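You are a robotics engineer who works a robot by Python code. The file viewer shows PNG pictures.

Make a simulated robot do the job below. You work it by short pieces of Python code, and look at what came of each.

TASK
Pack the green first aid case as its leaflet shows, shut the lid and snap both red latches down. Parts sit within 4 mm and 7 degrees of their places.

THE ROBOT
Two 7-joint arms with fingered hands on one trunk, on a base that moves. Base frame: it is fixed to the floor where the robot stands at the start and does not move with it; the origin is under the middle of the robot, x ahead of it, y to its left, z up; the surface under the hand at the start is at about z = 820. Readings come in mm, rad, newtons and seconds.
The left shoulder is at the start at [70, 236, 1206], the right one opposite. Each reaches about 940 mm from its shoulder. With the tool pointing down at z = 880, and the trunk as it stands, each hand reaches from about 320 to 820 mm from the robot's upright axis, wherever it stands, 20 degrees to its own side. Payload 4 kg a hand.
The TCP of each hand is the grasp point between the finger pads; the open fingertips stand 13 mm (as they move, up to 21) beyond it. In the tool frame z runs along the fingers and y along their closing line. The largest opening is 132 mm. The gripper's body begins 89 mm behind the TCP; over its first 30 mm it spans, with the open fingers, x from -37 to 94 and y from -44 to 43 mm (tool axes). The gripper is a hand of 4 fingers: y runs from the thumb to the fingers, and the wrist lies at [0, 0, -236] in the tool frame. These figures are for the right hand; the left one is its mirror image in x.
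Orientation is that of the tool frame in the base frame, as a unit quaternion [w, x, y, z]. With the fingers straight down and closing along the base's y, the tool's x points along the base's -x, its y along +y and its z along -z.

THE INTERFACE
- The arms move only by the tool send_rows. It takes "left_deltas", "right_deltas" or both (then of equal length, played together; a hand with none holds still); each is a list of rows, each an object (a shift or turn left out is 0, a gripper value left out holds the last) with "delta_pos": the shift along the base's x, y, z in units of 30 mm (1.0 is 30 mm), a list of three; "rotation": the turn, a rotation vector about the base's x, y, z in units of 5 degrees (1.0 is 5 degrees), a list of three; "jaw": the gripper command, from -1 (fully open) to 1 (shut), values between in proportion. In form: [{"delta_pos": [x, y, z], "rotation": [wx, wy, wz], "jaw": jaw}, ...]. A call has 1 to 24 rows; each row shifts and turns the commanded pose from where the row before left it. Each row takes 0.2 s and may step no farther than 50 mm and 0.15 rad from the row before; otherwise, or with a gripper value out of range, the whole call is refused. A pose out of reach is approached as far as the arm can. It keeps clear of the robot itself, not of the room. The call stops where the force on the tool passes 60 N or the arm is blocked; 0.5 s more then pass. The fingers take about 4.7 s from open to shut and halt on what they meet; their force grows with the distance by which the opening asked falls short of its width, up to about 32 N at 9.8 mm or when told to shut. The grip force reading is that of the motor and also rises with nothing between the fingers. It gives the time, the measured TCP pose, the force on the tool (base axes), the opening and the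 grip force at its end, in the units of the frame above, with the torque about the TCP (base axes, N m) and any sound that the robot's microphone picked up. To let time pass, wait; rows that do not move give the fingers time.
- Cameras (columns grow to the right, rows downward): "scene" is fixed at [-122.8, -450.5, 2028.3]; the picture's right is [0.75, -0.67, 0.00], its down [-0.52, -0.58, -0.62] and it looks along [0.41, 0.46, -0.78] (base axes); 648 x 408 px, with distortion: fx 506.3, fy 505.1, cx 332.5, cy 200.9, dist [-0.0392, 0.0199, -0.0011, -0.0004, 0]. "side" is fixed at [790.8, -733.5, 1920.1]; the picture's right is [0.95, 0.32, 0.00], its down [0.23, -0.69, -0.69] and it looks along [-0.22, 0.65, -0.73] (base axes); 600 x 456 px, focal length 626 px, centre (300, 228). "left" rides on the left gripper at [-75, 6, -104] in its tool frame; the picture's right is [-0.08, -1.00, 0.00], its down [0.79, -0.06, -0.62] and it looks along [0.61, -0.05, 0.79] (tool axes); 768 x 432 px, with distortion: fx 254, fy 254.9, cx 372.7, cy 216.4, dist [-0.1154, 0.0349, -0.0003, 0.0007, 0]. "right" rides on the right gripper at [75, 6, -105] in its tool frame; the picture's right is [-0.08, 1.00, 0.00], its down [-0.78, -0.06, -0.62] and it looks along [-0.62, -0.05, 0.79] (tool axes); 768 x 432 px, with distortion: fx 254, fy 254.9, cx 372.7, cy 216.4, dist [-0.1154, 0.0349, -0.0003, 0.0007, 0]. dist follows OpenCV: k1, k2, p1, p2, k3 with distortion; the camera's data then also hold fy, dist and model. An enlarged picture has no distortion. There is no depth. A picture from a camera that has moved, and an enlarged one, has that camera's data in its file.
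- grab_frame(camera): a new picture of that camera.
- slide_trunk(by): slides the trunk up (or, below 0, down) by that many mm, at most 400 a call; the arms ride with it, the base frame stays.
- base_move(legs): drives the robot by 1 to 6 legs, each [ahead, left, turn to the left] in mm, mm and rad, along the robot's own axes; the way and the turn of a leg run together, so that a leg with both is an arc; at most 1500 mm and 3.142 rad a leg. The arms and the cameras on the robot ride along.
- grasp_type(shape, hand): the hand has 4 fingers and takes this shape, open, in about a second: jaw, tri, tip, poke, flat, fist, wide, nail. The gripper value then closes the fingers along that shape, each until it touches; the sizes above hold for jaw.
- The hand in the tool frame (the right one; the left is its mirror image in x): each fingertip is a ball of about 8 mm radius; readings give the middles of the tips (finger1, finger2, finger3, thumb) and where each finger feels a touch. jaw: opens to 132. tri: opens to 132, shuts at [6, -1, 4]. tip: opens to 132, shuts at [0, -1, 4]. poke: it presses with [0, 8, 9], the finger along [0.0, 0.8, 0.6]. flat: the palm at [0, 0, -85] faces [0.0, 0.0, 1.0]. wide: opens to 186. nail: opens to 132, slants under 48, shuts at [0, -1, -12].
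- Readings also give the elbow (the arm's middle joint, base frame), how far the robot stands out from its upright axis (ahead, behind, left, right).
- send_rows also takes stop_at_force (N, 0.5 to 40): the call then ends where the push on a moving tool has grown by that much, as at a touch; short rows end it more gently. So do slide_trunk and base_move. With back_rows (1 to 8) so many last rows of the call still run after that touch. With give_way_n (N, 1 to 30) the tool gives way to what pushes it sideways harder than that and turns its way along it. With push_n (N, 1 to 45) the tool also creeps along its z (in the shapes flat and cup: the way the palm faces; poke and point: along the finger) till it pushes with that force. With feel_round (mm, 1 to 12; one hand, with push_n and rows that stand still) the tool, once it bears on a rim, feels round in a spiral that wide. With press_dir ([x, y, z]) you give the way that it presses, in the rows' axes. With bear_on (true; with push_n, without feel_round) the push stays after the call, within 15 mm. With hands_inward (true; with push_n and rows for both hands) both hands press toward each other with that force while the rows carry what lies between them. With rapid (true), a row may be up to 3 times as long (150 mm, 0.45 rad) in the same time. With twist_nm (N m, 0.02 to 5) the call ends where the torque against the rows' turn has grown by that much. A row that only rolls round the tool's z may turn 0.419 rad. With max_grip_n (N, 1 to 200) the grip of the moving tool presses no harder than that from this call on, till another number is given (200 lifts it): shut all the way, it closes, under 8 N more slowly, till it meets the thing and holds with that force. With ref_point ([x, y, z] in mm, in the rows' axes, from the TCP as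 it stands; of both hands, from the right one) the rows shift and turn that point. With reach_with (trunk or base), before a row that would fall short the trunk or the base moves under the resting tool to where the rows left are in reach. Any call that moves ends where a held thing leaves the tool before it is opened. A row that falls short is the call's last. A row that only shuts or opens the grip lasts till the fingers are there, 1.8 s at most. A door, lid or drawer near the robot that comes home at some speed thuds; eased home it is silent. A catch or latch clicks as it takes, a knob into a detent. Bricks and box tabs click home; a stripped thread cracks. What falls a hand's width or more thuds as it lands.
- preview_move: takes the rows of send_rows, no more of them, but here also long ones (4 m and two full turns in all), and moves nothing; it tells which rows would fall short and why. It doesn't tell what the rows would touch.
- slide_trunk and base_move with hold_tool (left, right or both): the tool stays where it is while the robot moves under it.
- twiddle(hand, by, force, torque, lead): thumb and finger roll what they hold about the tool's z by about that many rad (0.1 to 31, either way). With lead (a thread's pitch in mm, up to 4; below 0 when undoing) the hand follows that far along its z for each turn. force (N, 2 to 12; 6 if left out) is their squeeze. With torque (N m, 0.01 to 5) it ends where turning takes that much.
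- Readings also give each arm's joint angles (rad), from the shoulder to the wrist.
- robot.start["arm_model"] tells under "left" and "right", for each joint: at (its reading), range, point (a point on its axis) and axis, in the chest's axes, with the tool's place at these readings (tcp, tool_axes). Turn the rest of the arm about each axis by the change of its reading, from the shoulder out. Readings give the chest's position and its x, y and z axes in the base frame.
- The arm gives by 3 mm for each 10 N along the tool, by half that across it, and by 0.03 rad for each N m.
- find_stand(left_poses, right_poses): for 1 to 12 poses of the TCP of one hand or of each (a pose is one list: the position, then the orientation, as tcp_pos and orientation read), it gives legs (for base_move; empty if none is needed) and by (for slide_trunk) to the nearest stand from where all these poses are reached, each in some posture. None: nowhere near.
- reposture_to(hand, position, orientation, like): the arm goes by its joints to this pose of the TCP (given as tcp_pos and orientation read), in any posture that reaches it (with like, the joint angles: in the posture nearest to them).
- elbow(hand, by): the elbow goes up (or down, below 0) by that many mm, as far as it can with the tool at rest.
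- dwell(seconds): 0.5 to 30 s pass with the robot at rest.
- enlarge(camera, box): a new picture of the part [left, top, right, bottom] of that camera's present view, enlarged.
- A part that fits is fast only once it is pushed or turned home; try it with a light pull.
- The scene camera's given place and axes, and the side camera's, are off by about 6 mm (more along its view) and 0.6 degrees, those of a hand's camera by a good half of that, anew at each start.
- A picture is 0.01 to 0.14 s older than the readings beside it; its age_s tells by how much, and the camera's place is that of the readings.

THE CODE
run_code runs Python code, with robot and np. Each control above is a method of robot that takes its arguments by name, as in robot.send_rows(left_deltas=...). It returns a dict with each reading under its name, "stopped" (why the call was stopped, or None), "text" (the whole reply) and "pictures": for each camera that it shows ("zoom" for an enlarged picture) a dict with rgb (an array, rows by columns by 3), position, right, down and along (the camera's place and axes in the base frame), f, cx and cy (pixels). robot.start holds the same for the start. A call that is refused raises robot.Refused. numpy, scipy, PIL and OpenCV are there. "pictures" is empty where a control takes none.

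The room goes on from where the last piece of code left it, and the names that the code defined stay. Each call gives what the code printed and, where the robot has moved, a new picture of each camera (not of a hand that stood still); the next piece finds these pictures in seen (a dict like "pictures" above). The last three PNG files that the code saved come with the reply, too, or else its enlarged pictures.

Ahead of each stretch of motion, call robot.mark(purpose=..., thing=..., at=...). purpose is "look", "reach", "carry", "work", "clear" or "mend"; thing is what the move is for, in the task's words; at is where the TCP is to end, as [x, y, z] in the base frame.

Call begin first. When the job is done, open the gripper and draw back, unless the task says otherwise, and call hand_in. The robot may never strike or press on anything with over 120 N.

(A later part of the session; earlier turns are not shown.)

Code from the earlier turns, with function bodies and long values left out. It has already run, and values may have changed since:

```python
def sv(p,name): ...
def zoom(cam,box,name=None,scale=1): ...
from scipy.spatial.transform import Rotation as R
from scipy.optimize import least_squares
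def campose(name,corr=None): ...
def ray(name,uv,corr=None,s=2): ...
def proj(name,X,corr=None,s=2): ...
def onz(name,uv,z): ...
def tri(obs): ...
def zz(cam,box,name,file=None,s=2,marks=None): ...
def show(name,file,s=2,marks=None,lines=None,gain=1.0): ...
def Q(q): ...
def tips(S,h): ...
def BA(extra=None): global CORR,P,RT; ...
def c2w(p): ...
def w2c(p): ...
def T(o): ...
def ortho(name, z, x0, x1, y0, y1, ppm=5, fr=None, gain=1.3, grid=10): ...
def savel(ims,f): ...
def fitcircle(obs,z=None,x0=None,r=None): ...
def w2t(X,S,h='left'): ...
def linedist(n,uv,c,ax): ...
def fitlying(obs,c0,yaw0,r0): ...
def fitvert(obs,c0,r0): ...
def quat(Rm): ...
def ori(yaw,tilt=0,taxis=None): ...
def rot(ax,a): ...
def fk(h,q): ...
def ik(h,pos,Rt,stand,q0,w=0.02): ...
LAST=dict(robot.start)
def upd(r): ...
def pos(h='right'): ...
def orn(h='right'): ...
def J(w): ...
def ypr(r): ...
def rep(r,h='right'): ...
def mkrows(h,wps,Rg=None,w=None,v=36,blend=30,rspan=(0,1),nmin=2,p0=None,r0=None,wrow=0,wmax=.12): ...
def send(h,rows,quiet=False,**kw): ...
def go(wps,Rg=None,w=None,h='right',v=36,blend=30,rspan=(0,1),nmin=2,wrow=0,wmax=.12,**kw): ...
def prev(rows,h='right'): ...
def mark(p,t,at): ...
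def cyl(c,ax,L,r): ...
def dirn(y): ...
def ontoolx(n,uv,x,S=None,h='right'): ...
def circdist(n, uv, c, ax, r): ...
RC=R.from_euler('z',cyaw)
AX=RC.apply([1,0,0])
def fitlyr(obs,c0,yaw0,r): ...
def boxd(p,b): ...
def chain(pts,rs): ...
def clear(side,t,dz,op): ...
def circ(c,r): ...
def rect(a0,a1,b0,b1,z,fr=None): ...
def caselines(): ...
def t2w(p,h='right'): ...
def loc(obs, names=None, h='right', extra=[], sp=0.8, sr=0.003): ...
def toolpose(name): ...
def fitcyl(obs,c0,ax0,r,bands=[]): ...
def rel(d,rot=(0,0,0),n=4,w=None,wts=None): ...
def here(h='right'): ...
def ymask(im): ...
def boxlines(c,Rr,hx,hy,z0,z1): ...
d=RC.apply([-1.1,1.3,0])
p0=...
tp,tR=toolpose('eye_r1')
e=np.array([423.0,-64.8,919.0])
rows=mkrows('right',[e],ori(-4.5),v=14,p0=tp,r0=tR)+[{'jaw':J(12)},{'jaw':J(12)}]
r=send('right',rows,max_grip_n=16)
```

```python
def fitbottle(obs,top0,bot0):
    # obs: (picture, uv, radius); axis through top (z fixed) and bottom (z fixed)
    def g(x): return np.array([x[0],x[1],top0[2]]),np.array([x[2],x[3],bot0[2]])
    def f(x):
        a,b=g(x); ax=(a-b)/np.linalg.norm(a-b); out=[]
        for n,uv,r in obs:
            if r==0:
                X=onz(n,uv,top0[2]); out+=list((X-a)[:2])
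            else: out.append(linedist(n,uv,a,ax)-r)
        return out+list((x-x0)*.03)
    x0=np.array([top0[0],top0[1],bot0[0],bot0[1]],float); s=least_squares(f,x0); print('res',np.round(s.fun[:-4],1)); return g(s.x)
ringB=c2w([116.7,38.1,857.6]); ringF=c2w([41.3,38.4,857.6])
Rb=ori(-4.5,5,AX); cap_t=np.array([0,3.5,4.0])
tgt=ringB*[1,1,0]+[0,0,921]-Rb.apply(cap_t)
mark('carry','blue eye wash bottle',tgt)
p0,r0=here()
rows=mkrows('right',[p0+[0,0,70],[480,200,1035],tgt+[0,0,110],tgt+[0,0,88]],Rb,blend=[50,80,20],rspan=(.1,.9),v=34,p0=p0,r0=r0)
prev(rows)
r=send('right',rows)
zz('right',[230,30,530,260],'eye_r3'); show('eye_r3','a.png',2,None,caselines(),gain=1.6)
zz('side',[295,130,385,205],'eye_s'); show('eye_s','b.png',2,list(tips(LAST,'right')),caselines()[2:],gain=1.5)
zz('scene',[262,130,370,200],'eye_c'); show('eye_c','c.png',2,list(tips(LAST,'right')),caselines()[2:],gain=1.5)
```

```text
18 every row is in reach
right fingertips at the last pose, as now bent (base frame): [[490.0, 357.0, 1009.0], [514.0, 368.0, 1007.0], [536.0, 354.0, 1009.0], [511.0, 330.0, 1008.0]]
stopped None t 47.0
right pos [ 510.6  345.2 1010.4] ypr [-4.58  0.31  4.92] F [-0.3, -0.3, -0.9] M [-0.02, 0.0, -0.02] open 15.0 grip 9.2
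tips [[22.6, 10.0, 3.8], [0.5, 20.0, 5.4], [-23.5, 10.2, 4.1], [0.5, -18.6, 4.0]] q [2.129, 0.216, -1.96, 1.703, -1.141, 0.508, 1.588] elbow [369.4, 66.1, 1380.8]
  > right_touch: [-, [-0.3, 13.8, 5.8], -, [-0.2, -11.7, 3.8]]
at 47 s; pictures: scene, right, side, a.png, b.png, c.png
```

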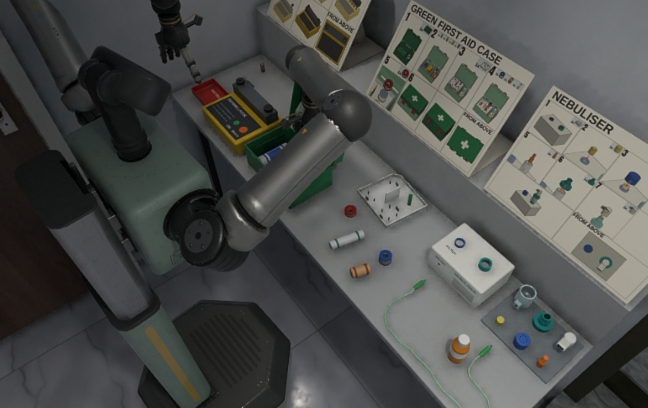

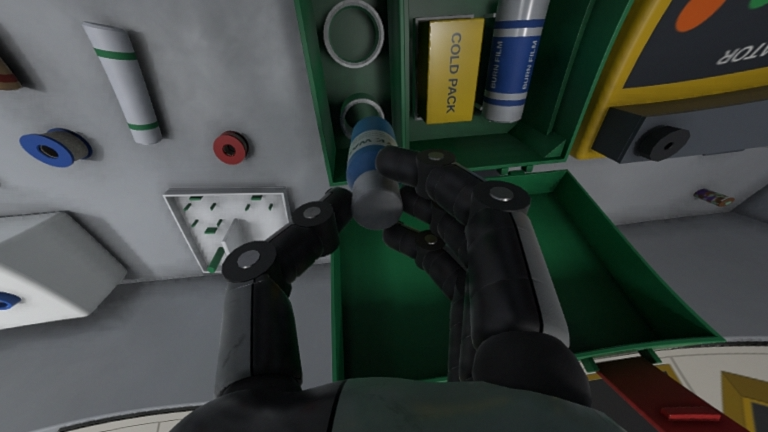

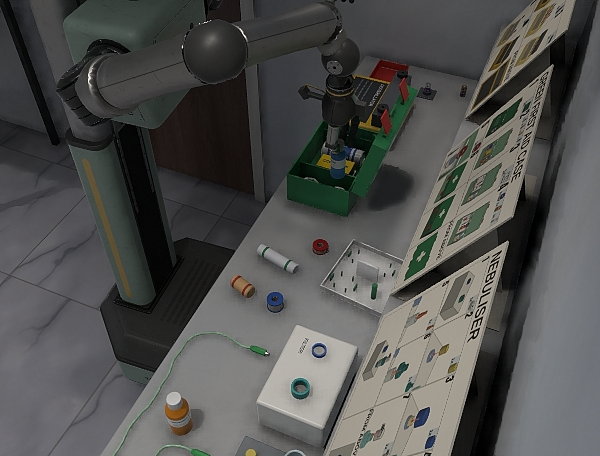

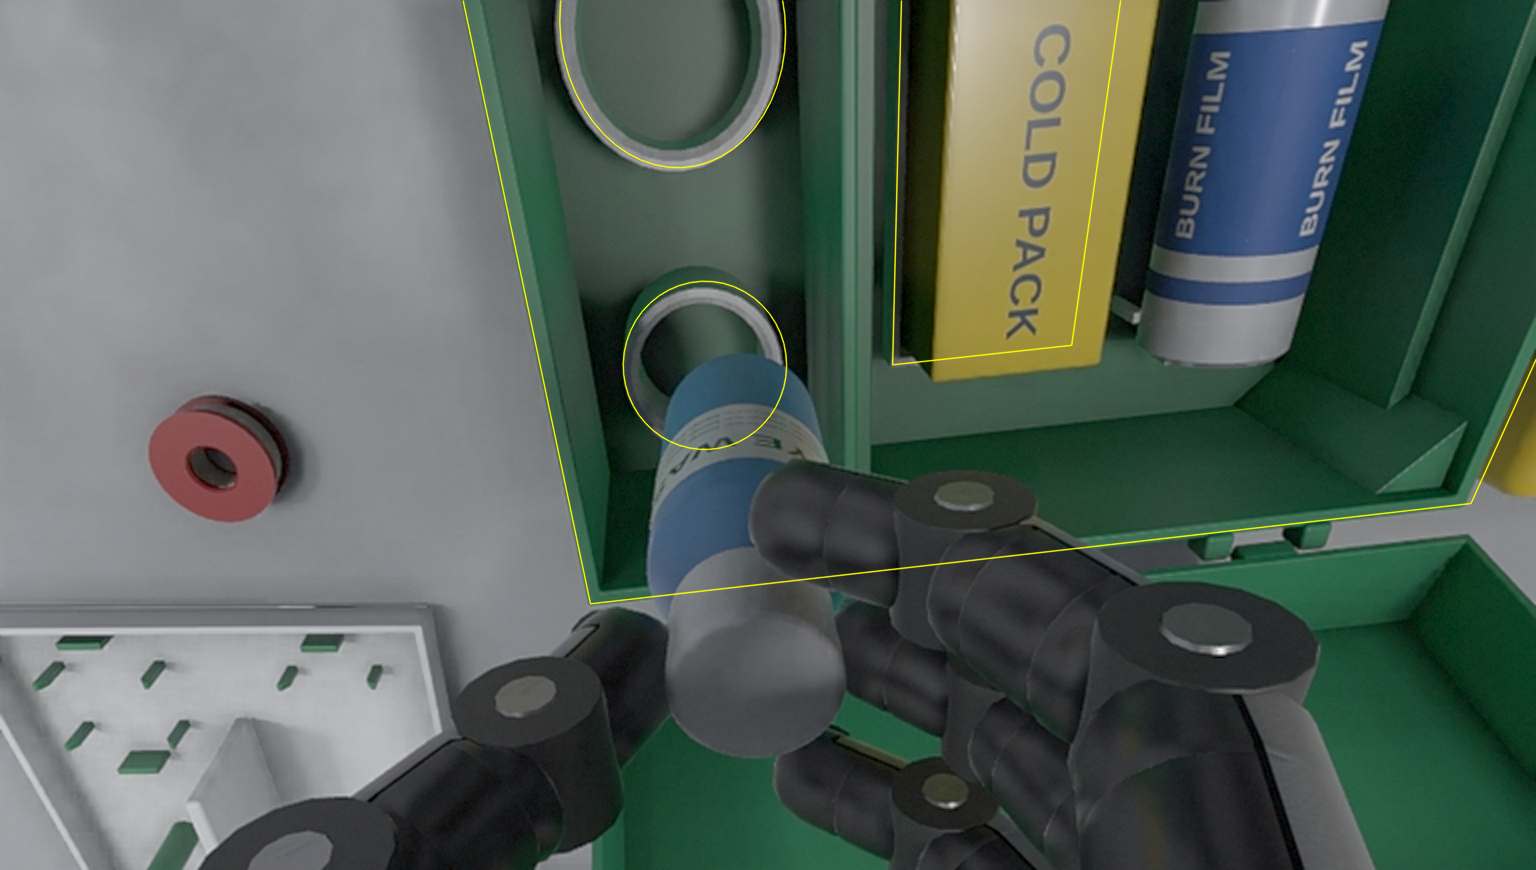

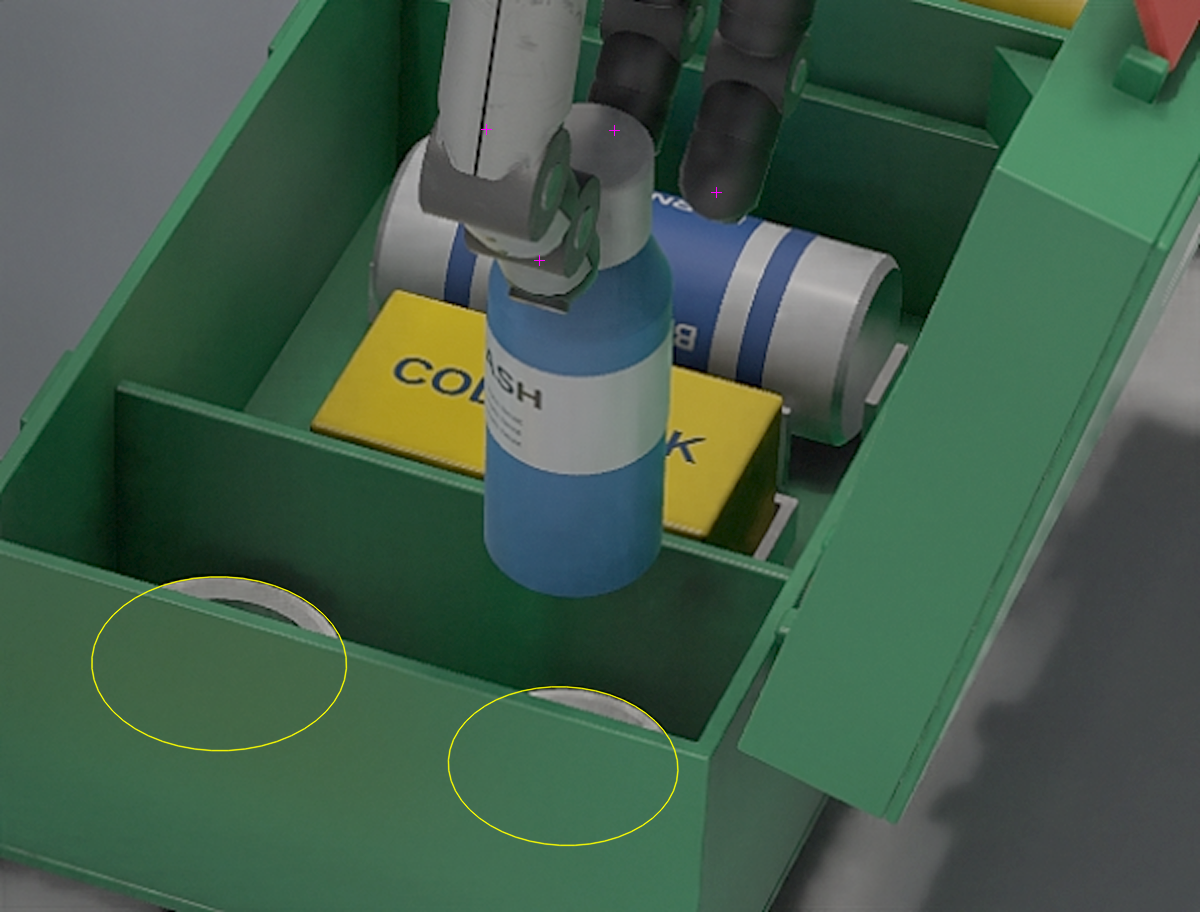

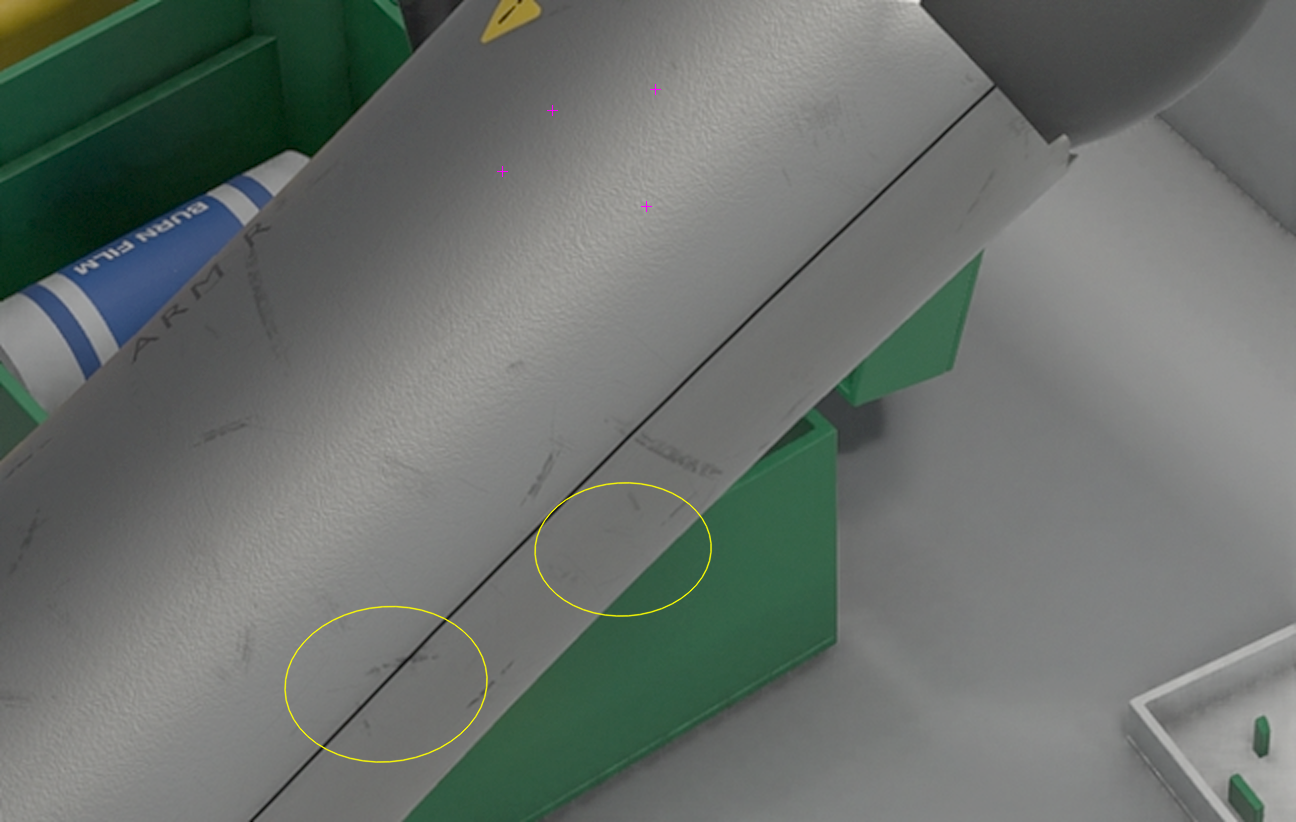

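```python
P['cBL']=c2w([158.7,240,908.2])
x=loc([('eye_r3',(590,605),'cBR'),('eye_r3',(1471,505),'cBL'),('eye_r3',(211,468),'red'),('eye_r3',(1136,318),'pBR'),('eye_r3',(423,626),'tFL'),('eye_r3',(891,366),c2w([126.9,96,838.8]))])
xb,e=fitcircle({'eye_r3':[(626,366),(705,287),(783,355),(650,309),(760,308),(640,415)]},z=857.6); print(w2c([*xb[:2],857.6]),xb[3],e)
xf,e=fitcircle({'eye_r3':[(555,30),(675,172),(784,30),(590,135),(752,132)]},z=857.6); print(w2c([*xf[:2],857.6]),xf[3],e)
tp,tR=toolpose('eye_r3'); print(tp,w2c(tp))
top0=tp+[0,1,4]; bot0=top0-[0,0,103.3]
a,b=fitbottle([('eye_r3',(660,465),17.3),('eye_r3',(650,540),17.3),('eye_r3',(826,455),17.3),('eye_r3',(755,690),0),('eye_s',(484,520),17.3),('eye_s',(486,340),17.3),('eye_s',(663,520),17.3),('eye_s',(671,330),17.3),('eye_s',(652,200),12.9)],top0,bot0)
print(w2c(a),w2c(b))
ax=(a-b)/np.linalg.norm(a-b)
L=cyl(b+ax*40,ax,76,17.3)+cyl(a-ax*9,ax,18,12.9)
show('eye_r3','a.png',2,None,L,gain=1.6); show('eye_s','b.png',2,None,L,gain=1.6)
```

```text
hand error [-0.25  0.49 -0.16] [0.02 0.05 0.04] res [0.17 0.6  0.6  1.09 0.71 0.18]
[117.1  38.6 857.6] 22.458401306064694 0.19379614277461243
[ 41.74  37.93 857.6 ] 26.503464780234907 0.6751451864400622
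[ 510.73  346.03 1010.73] [ 114.69   35.64 1010.73]
res [ 0.1  0.1  0.2 -0.1  0.   0.2  0.3  0.3  0.3  0.1]
[ 114.6    36.85 1014.73] [114.2   44.11 911.43]
at 47 s; pictures: a.png, b.png
```

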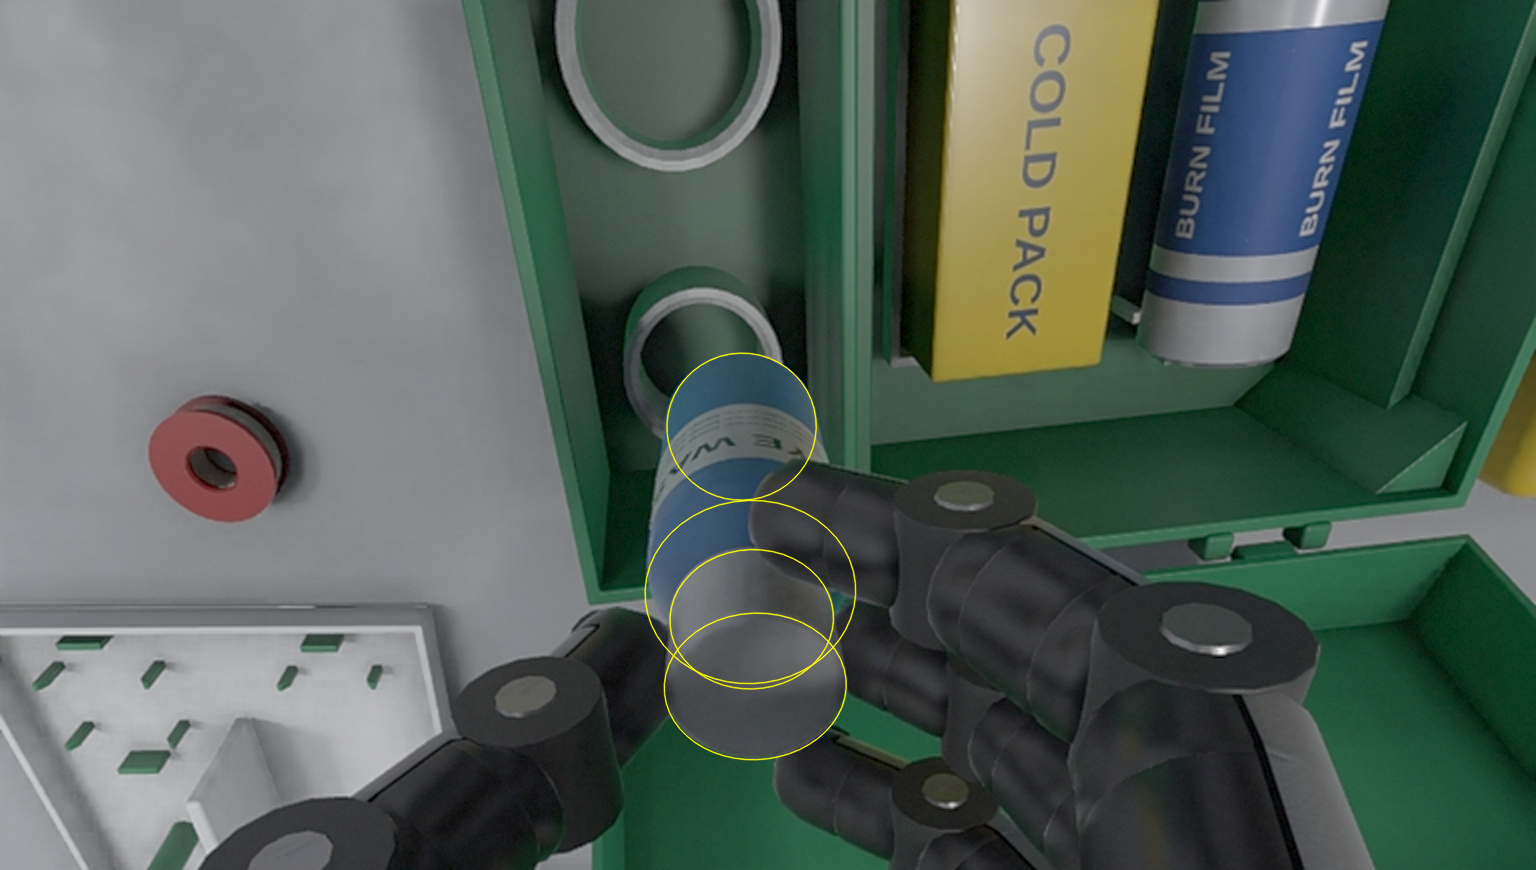

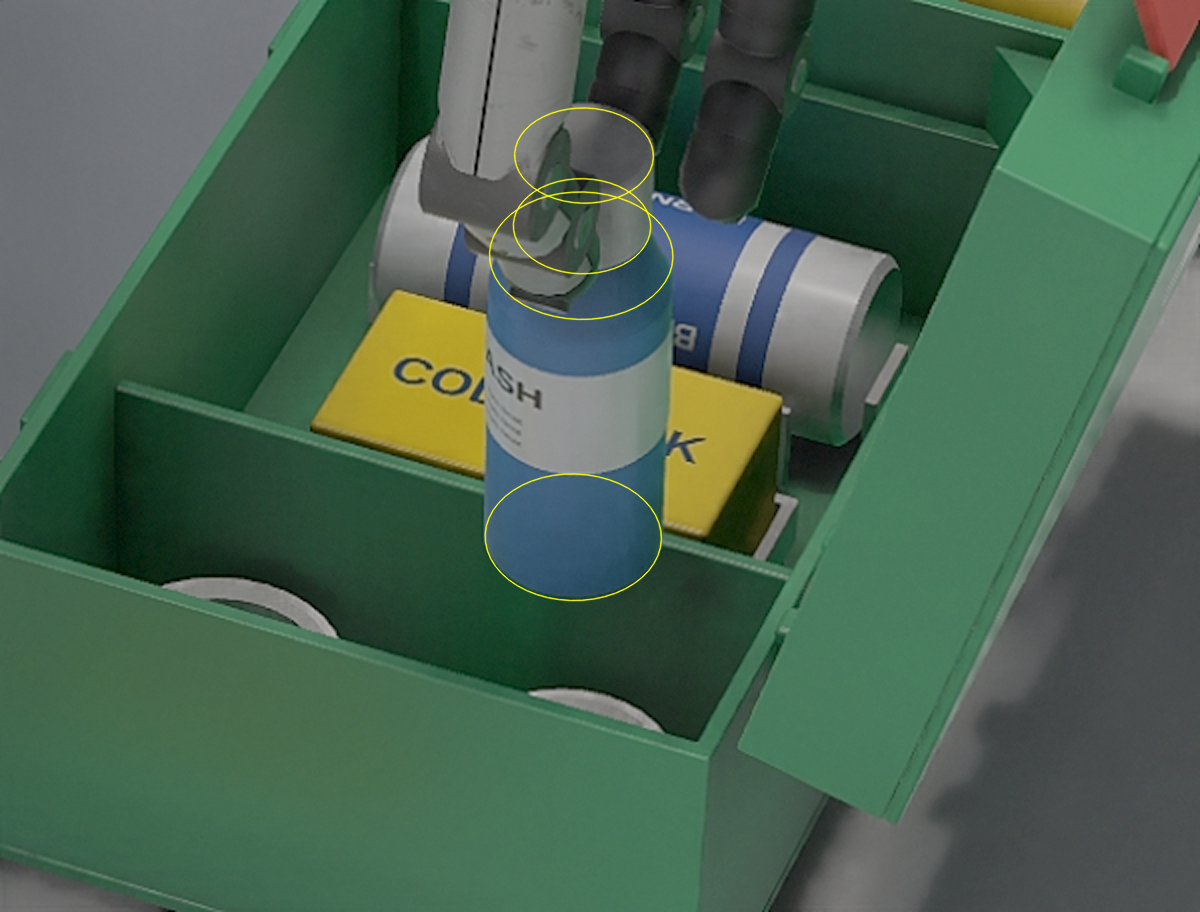

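```python
def upright(a,b,tp,target_xy,zbot):
    ax=(a-b)/np.linalg.norm(a-b); rv=np.cross(ax,[0,0,1]); dR=R.from_rotvec(rv)
    b2=tp+dR.apply(b-tp); d=np.array([target_xy[0],target_xy[1],zbot])-b2
    return d,np.degrees(rv)
ringB=c2w([117.0,38.4,857.6]); ringF=c2w([41.5,38.2,857.6])
d,rv=upright(a,b,tp,ringB,863); print(d,rv)
r=send('right',rel(d,rv,wts=[1,2.5,3,2.5,1]))
zz('right',[260,40,500,250],'eye_r4'); tp,tR=toolpose('eye_r4')
L=caselines()[2:]+[circ(ringB*[1,1,0]+[0,0,z],17.3) for z in(865,940)]
show('eye_r4','a.png',2,None,L,gain=1.8)
zz('side',[300,145,375,205],'eye_s'); show('eye_s','b.png',2,None,L,gain=1.5)
```

```text
[  2.51   1.08 -48.08] [-4.03  0.09  0.  ]
stopped None t 48.5
right pos [515.2 345.2 962.4] ypr [-4.82 -0.07  1.15] F [-0.6, 0.3, -0.4] M [0.01, -0.03, 0.02] open 14.5 grip 9.4
tips [[23.0, 9.6, 4.5], [0.5, 20.0, 5.4], [-22.9, 9.2, 3.6], [0.5, -18.6, 4.0]] q [2.068, 0.14, -2.025, 1.669, -1.121, 0.449, 1.6] elbow [381.7, 88.5, 1360.5]
  > right_touch: [-, [0.1, 14.1, 5.6], -, [0.1, -10.6, 3.8]]
at 49 s; pictures: scene, right, side, a.png, b.png
```

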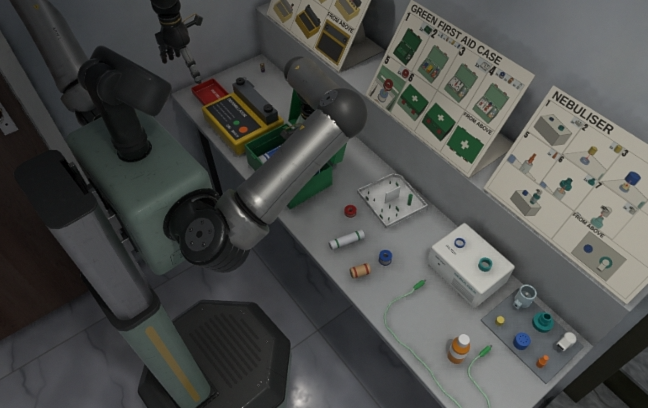

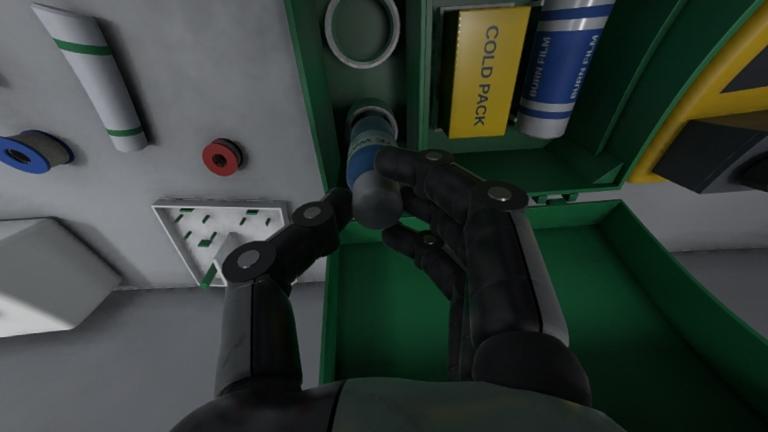

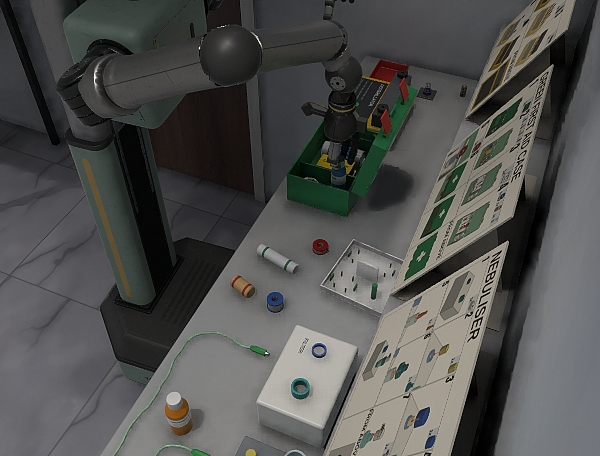

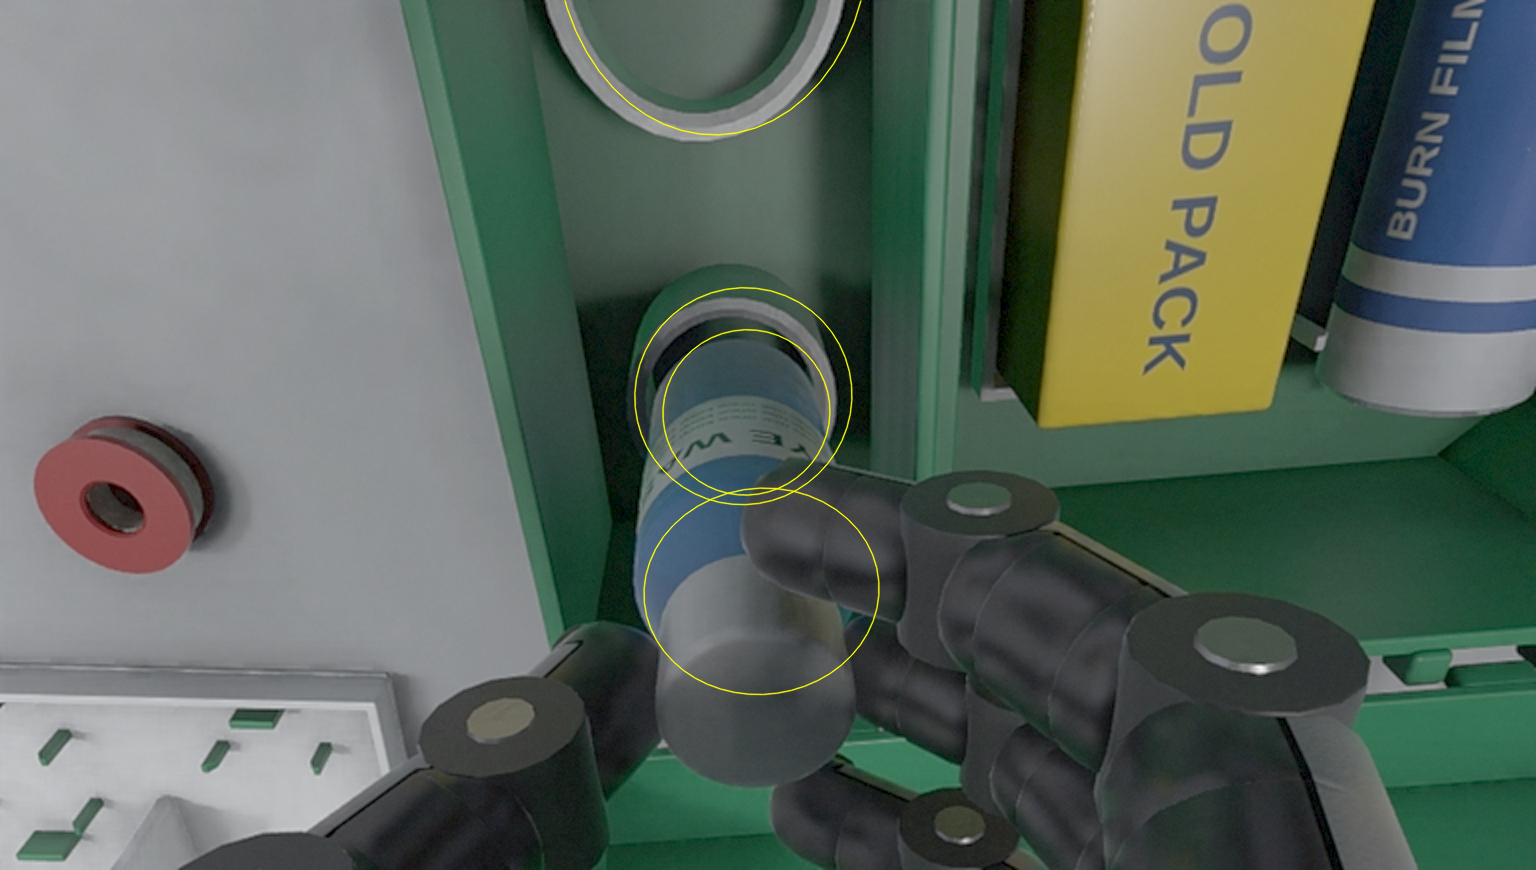

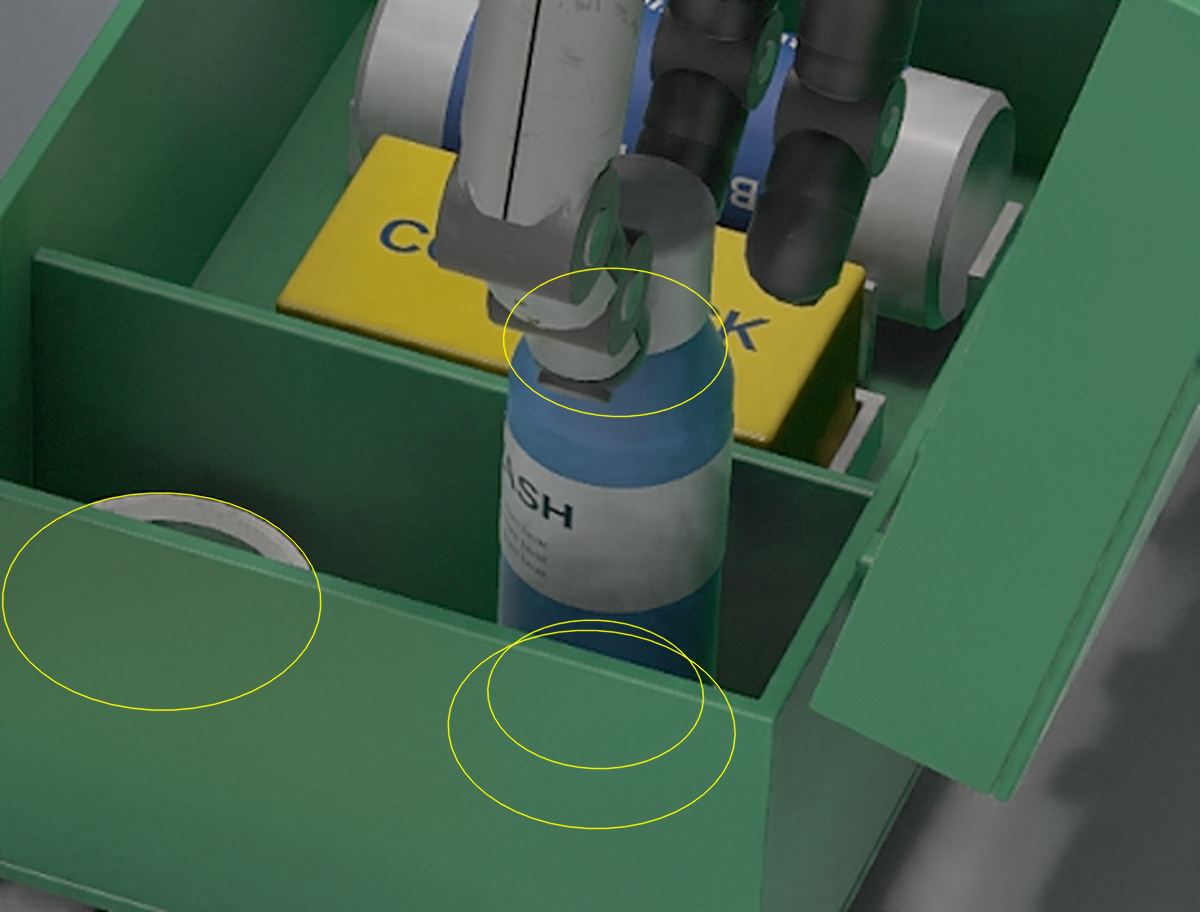

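```python
rows=rel(RC.apply([-1.1,0,-2.5]),n=1)+rel([0,0,-38],wts=[5,5,5,5,5,4,3,2,2,2])
r=send('right',rows,stop_at_force=3)
zz('right',[260,40,500,250],'eye_r5'); show('eye_r5','a.png',2,None,None,gain=1.8)
```

```text
stopped stopped in row 11 (right hand): the force on the tool changed by as much as was asked; the commanded pose now lies on the row's line, as far along as the tool got t 51.3
right pos [513.1 346.9 927.1] ypr [-4.81  0.05  1.15] F [-0.2, 0.1, 0.2] M [-0.05, -0.01, -0.02] open 14.4 grip 8.7
tips [[23.0, 10.1, 4.4], [0.5, 20.0, 5.4], [-22.9, 9.2, 3.6], [-0.8, -18.9, 4.1]] q [2.0, 0.133, -2.046, 1.669, -1.094, 0.38, 1.606] elbow [393.1, 90.6, 1337.8]
  > right_touch: [-, [0.3, 14.6, 6.4], -, [0.7, -11.4, 4.5]]
at 51 s; pictures: scene, right, side, a.png
```

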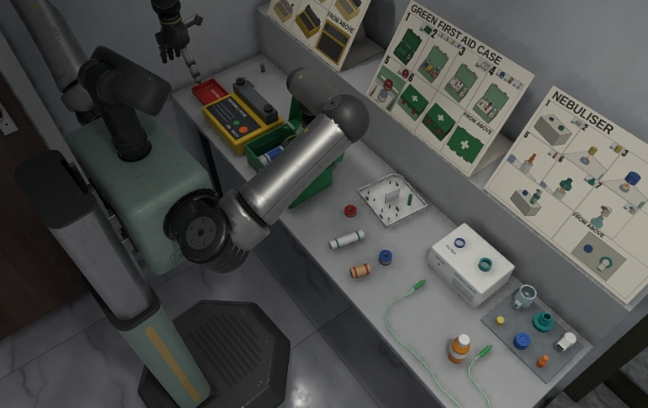

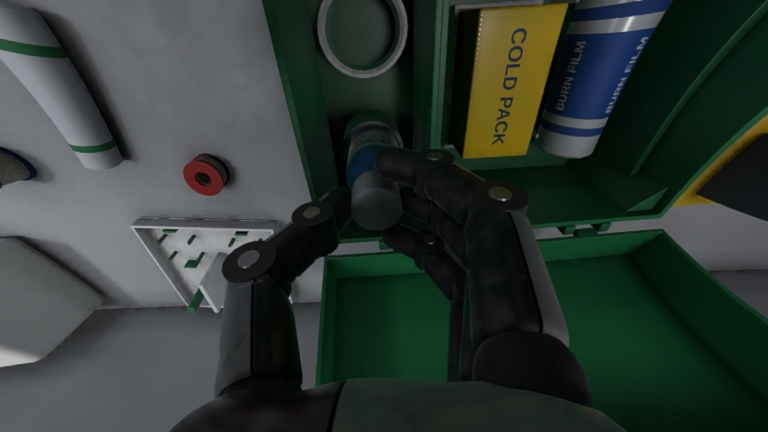

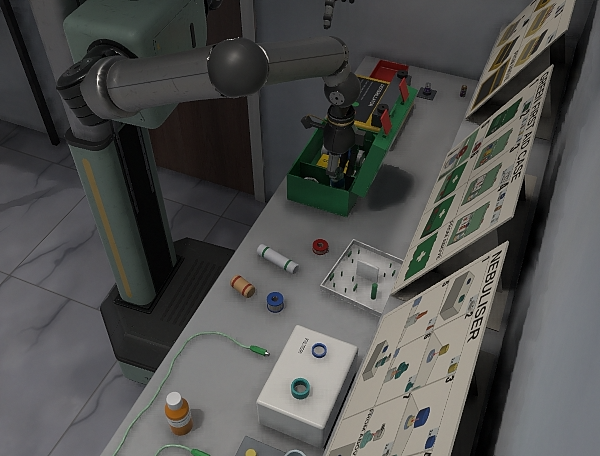

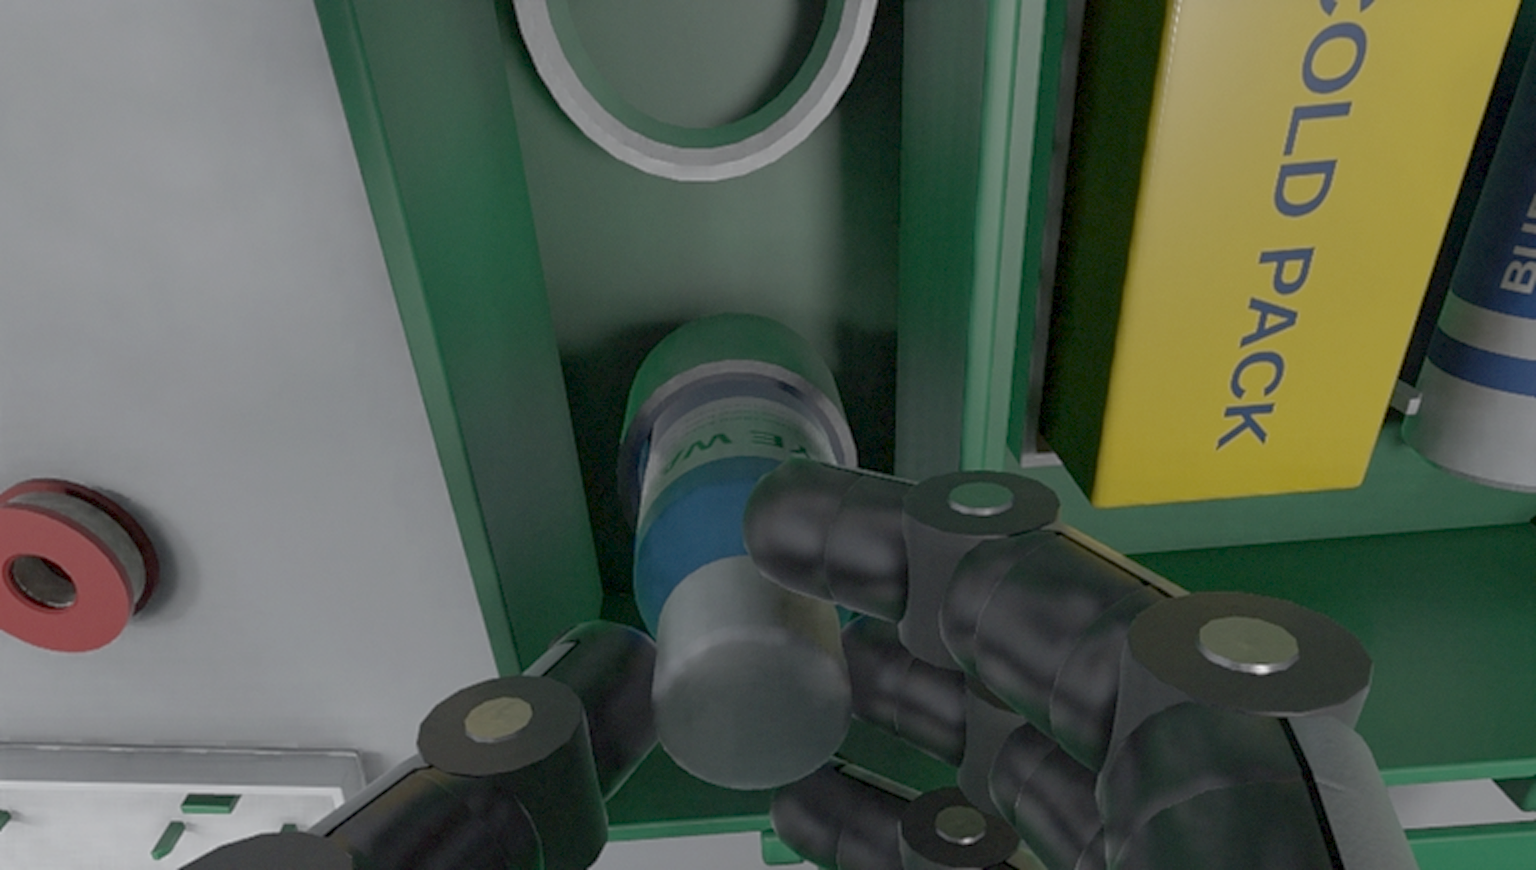

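```python
org=np.array([409.4,-304.0,919.0])
p0,r0=here()
def long(wps,Rs,p0,r0):
    rows=[]
    for w,Rr in zip(wps,Rs):
        rows.append({'delta_pos':[float(v) for v in (np.array(w)-p0)/30],'rotation':[float(v) for v in np.degrees((Rr*r0.inv()).as_rotvec())/5]}); p0=np.array(w,float); r0=Rr
    return rows
Rr=ori(-4.5)
_=prev(long([p0+[0,0,50],org+[0,0,45],org,org+[0,0,30],[450,0,990],[438,354,1030]],[Rr]*6,p0,r0))
```

```text
6 right hand would fall short: row 2, 3, 4, 5 (row 2: joint 3, 5 at its end (1 is at the shoulder); short by 171.0 mm and 0.0 rad; another posture of the arm reaches the last pose; with reach_with the robot looks for a place from which the rows are in reach)
right fingertips at the last pose, as now bent (base frame): [[416.0, 366.0, 1025.0], [440.0, 374.0, 1023.0], [462.0, 363.0, 1025.0], [437.0, 336.0, 1025.0]]
at 51 s; pictures: scene, side
```

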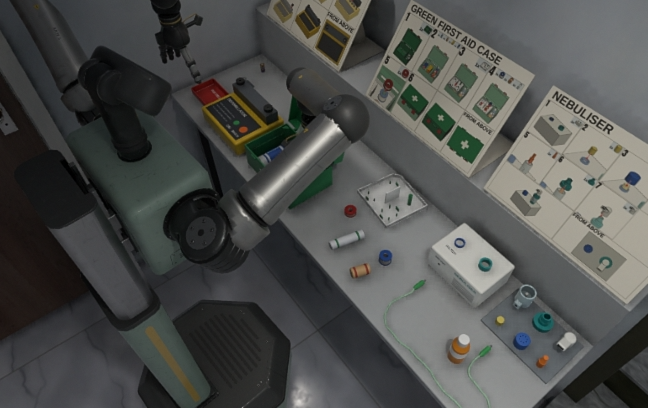

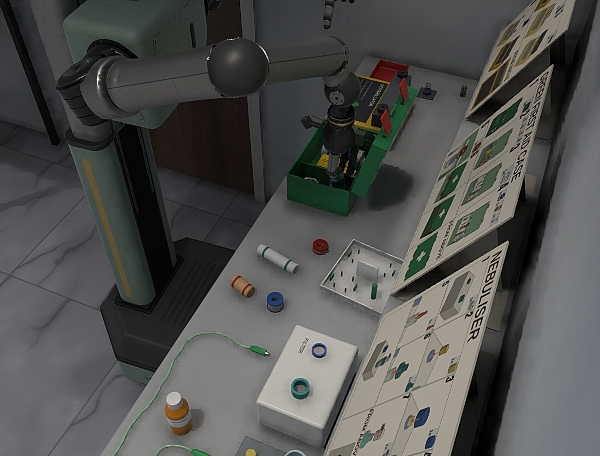

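```python
mark('clear','blue eye wash bottle',p0+[0,0,48])
rows=[{'jaw':J(42)},{'jaw':J(42)}]+rel([0,0,48],wts=[1,2,2,1])
r=send('right',rows)
if not r['stopped']:
    mark('reach','orange wound wash bottle',org)
    r=upd(robot.base_move(legs=[[0,-280,0]])); rep(r)
if not r['stopped']:
    p0,r0=here()
    rows=mkrows('right',[org+[0,0,62],org+[0,0,26]],ori(-4.5),blend=30,v=40,p0=p0,r0=r0)
    pr=prev(rows)
    if 'every row' in pr['text']:
        r=send('right',rows)
        zz('right',[230,60,530,280],'or_r1'); show('or_r1','a.png',2,None,[circ([*org[:2],923.3],12.9),circ([*org[:2],904.5],12.9),circ([*org[:2],823],21)],gain=1.1)
        zz('side',[285,120,385,196],'pack_s'); show('pack_s','b.png',2,None,[circ([*ringB[:2],929.5],12.9)],gain=1.5)
```

```text
stopped None t 54.1
right pos [512.5 345.9 974.6] ypr [-4.82 -0.07  1.15] F [-0.3, -0.4, 0.1] M [-0.01, 0.0, -0.04] open 41.7 grip 0.2
tips [[23.0, 28.6, 4.7], [0.0, 28.9, 5.3], [-22.7, 29.0, 4.9], [-0.3, -31.3, 3.1]] q [2.073, 0.15, -1.995, 1.67, -1.155, 0.456, 1.592] elbow [382.2, 86.6, 1365.0]
stopped None t 56.2
right pos [510.1  70.9 973.8] ypr [-4.82 -0.19  1.04] F [-0.6, -0.3, -0.5] M [0.0, -0.03, 0.0] open 41.7 grip 0.1
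tips [[23.0, 28.6, 4.7], [0.0, 28.9, 5.3], [-22.7, 29.0, 4.9], [-0.3, -31.3, 3.1]] q [2.072, 0.148, -1.995, 1.669, -1.155, 0.456, 1.592] elbow [377.8, -188.5, 1361.3]
14 every row is in reach
right fingertips at the last pose, as now bent (base frame): [[389.0, -275.0, 939.0], [412.0, -277.0, 939.0], [435.0, -279.0, 939.0], [407.0, -337.0, 940.0]]
stopped None t 60.0
right pos [ 411.  -305.8  944.3] ypr [-4.24  0.    0.11] F [-0.3, 0.0, 0.1] M [0.0, 0.01, -0.01] open 41.7 grip 0.0
tips [[23.0, 28.6, 4.7], [0.0, 28.9, 5.3], [-22.7, 29.0, 4.9], [-0.3, -31.3, 3.1]] q [2.374, 1.183, -2.368, 2.157, -1.384, 0.209, 0.944] elbow [187.2, -479.9, 1301.9]
at 60 s; pictures: scene, right, left, side, a.png, b.png
```

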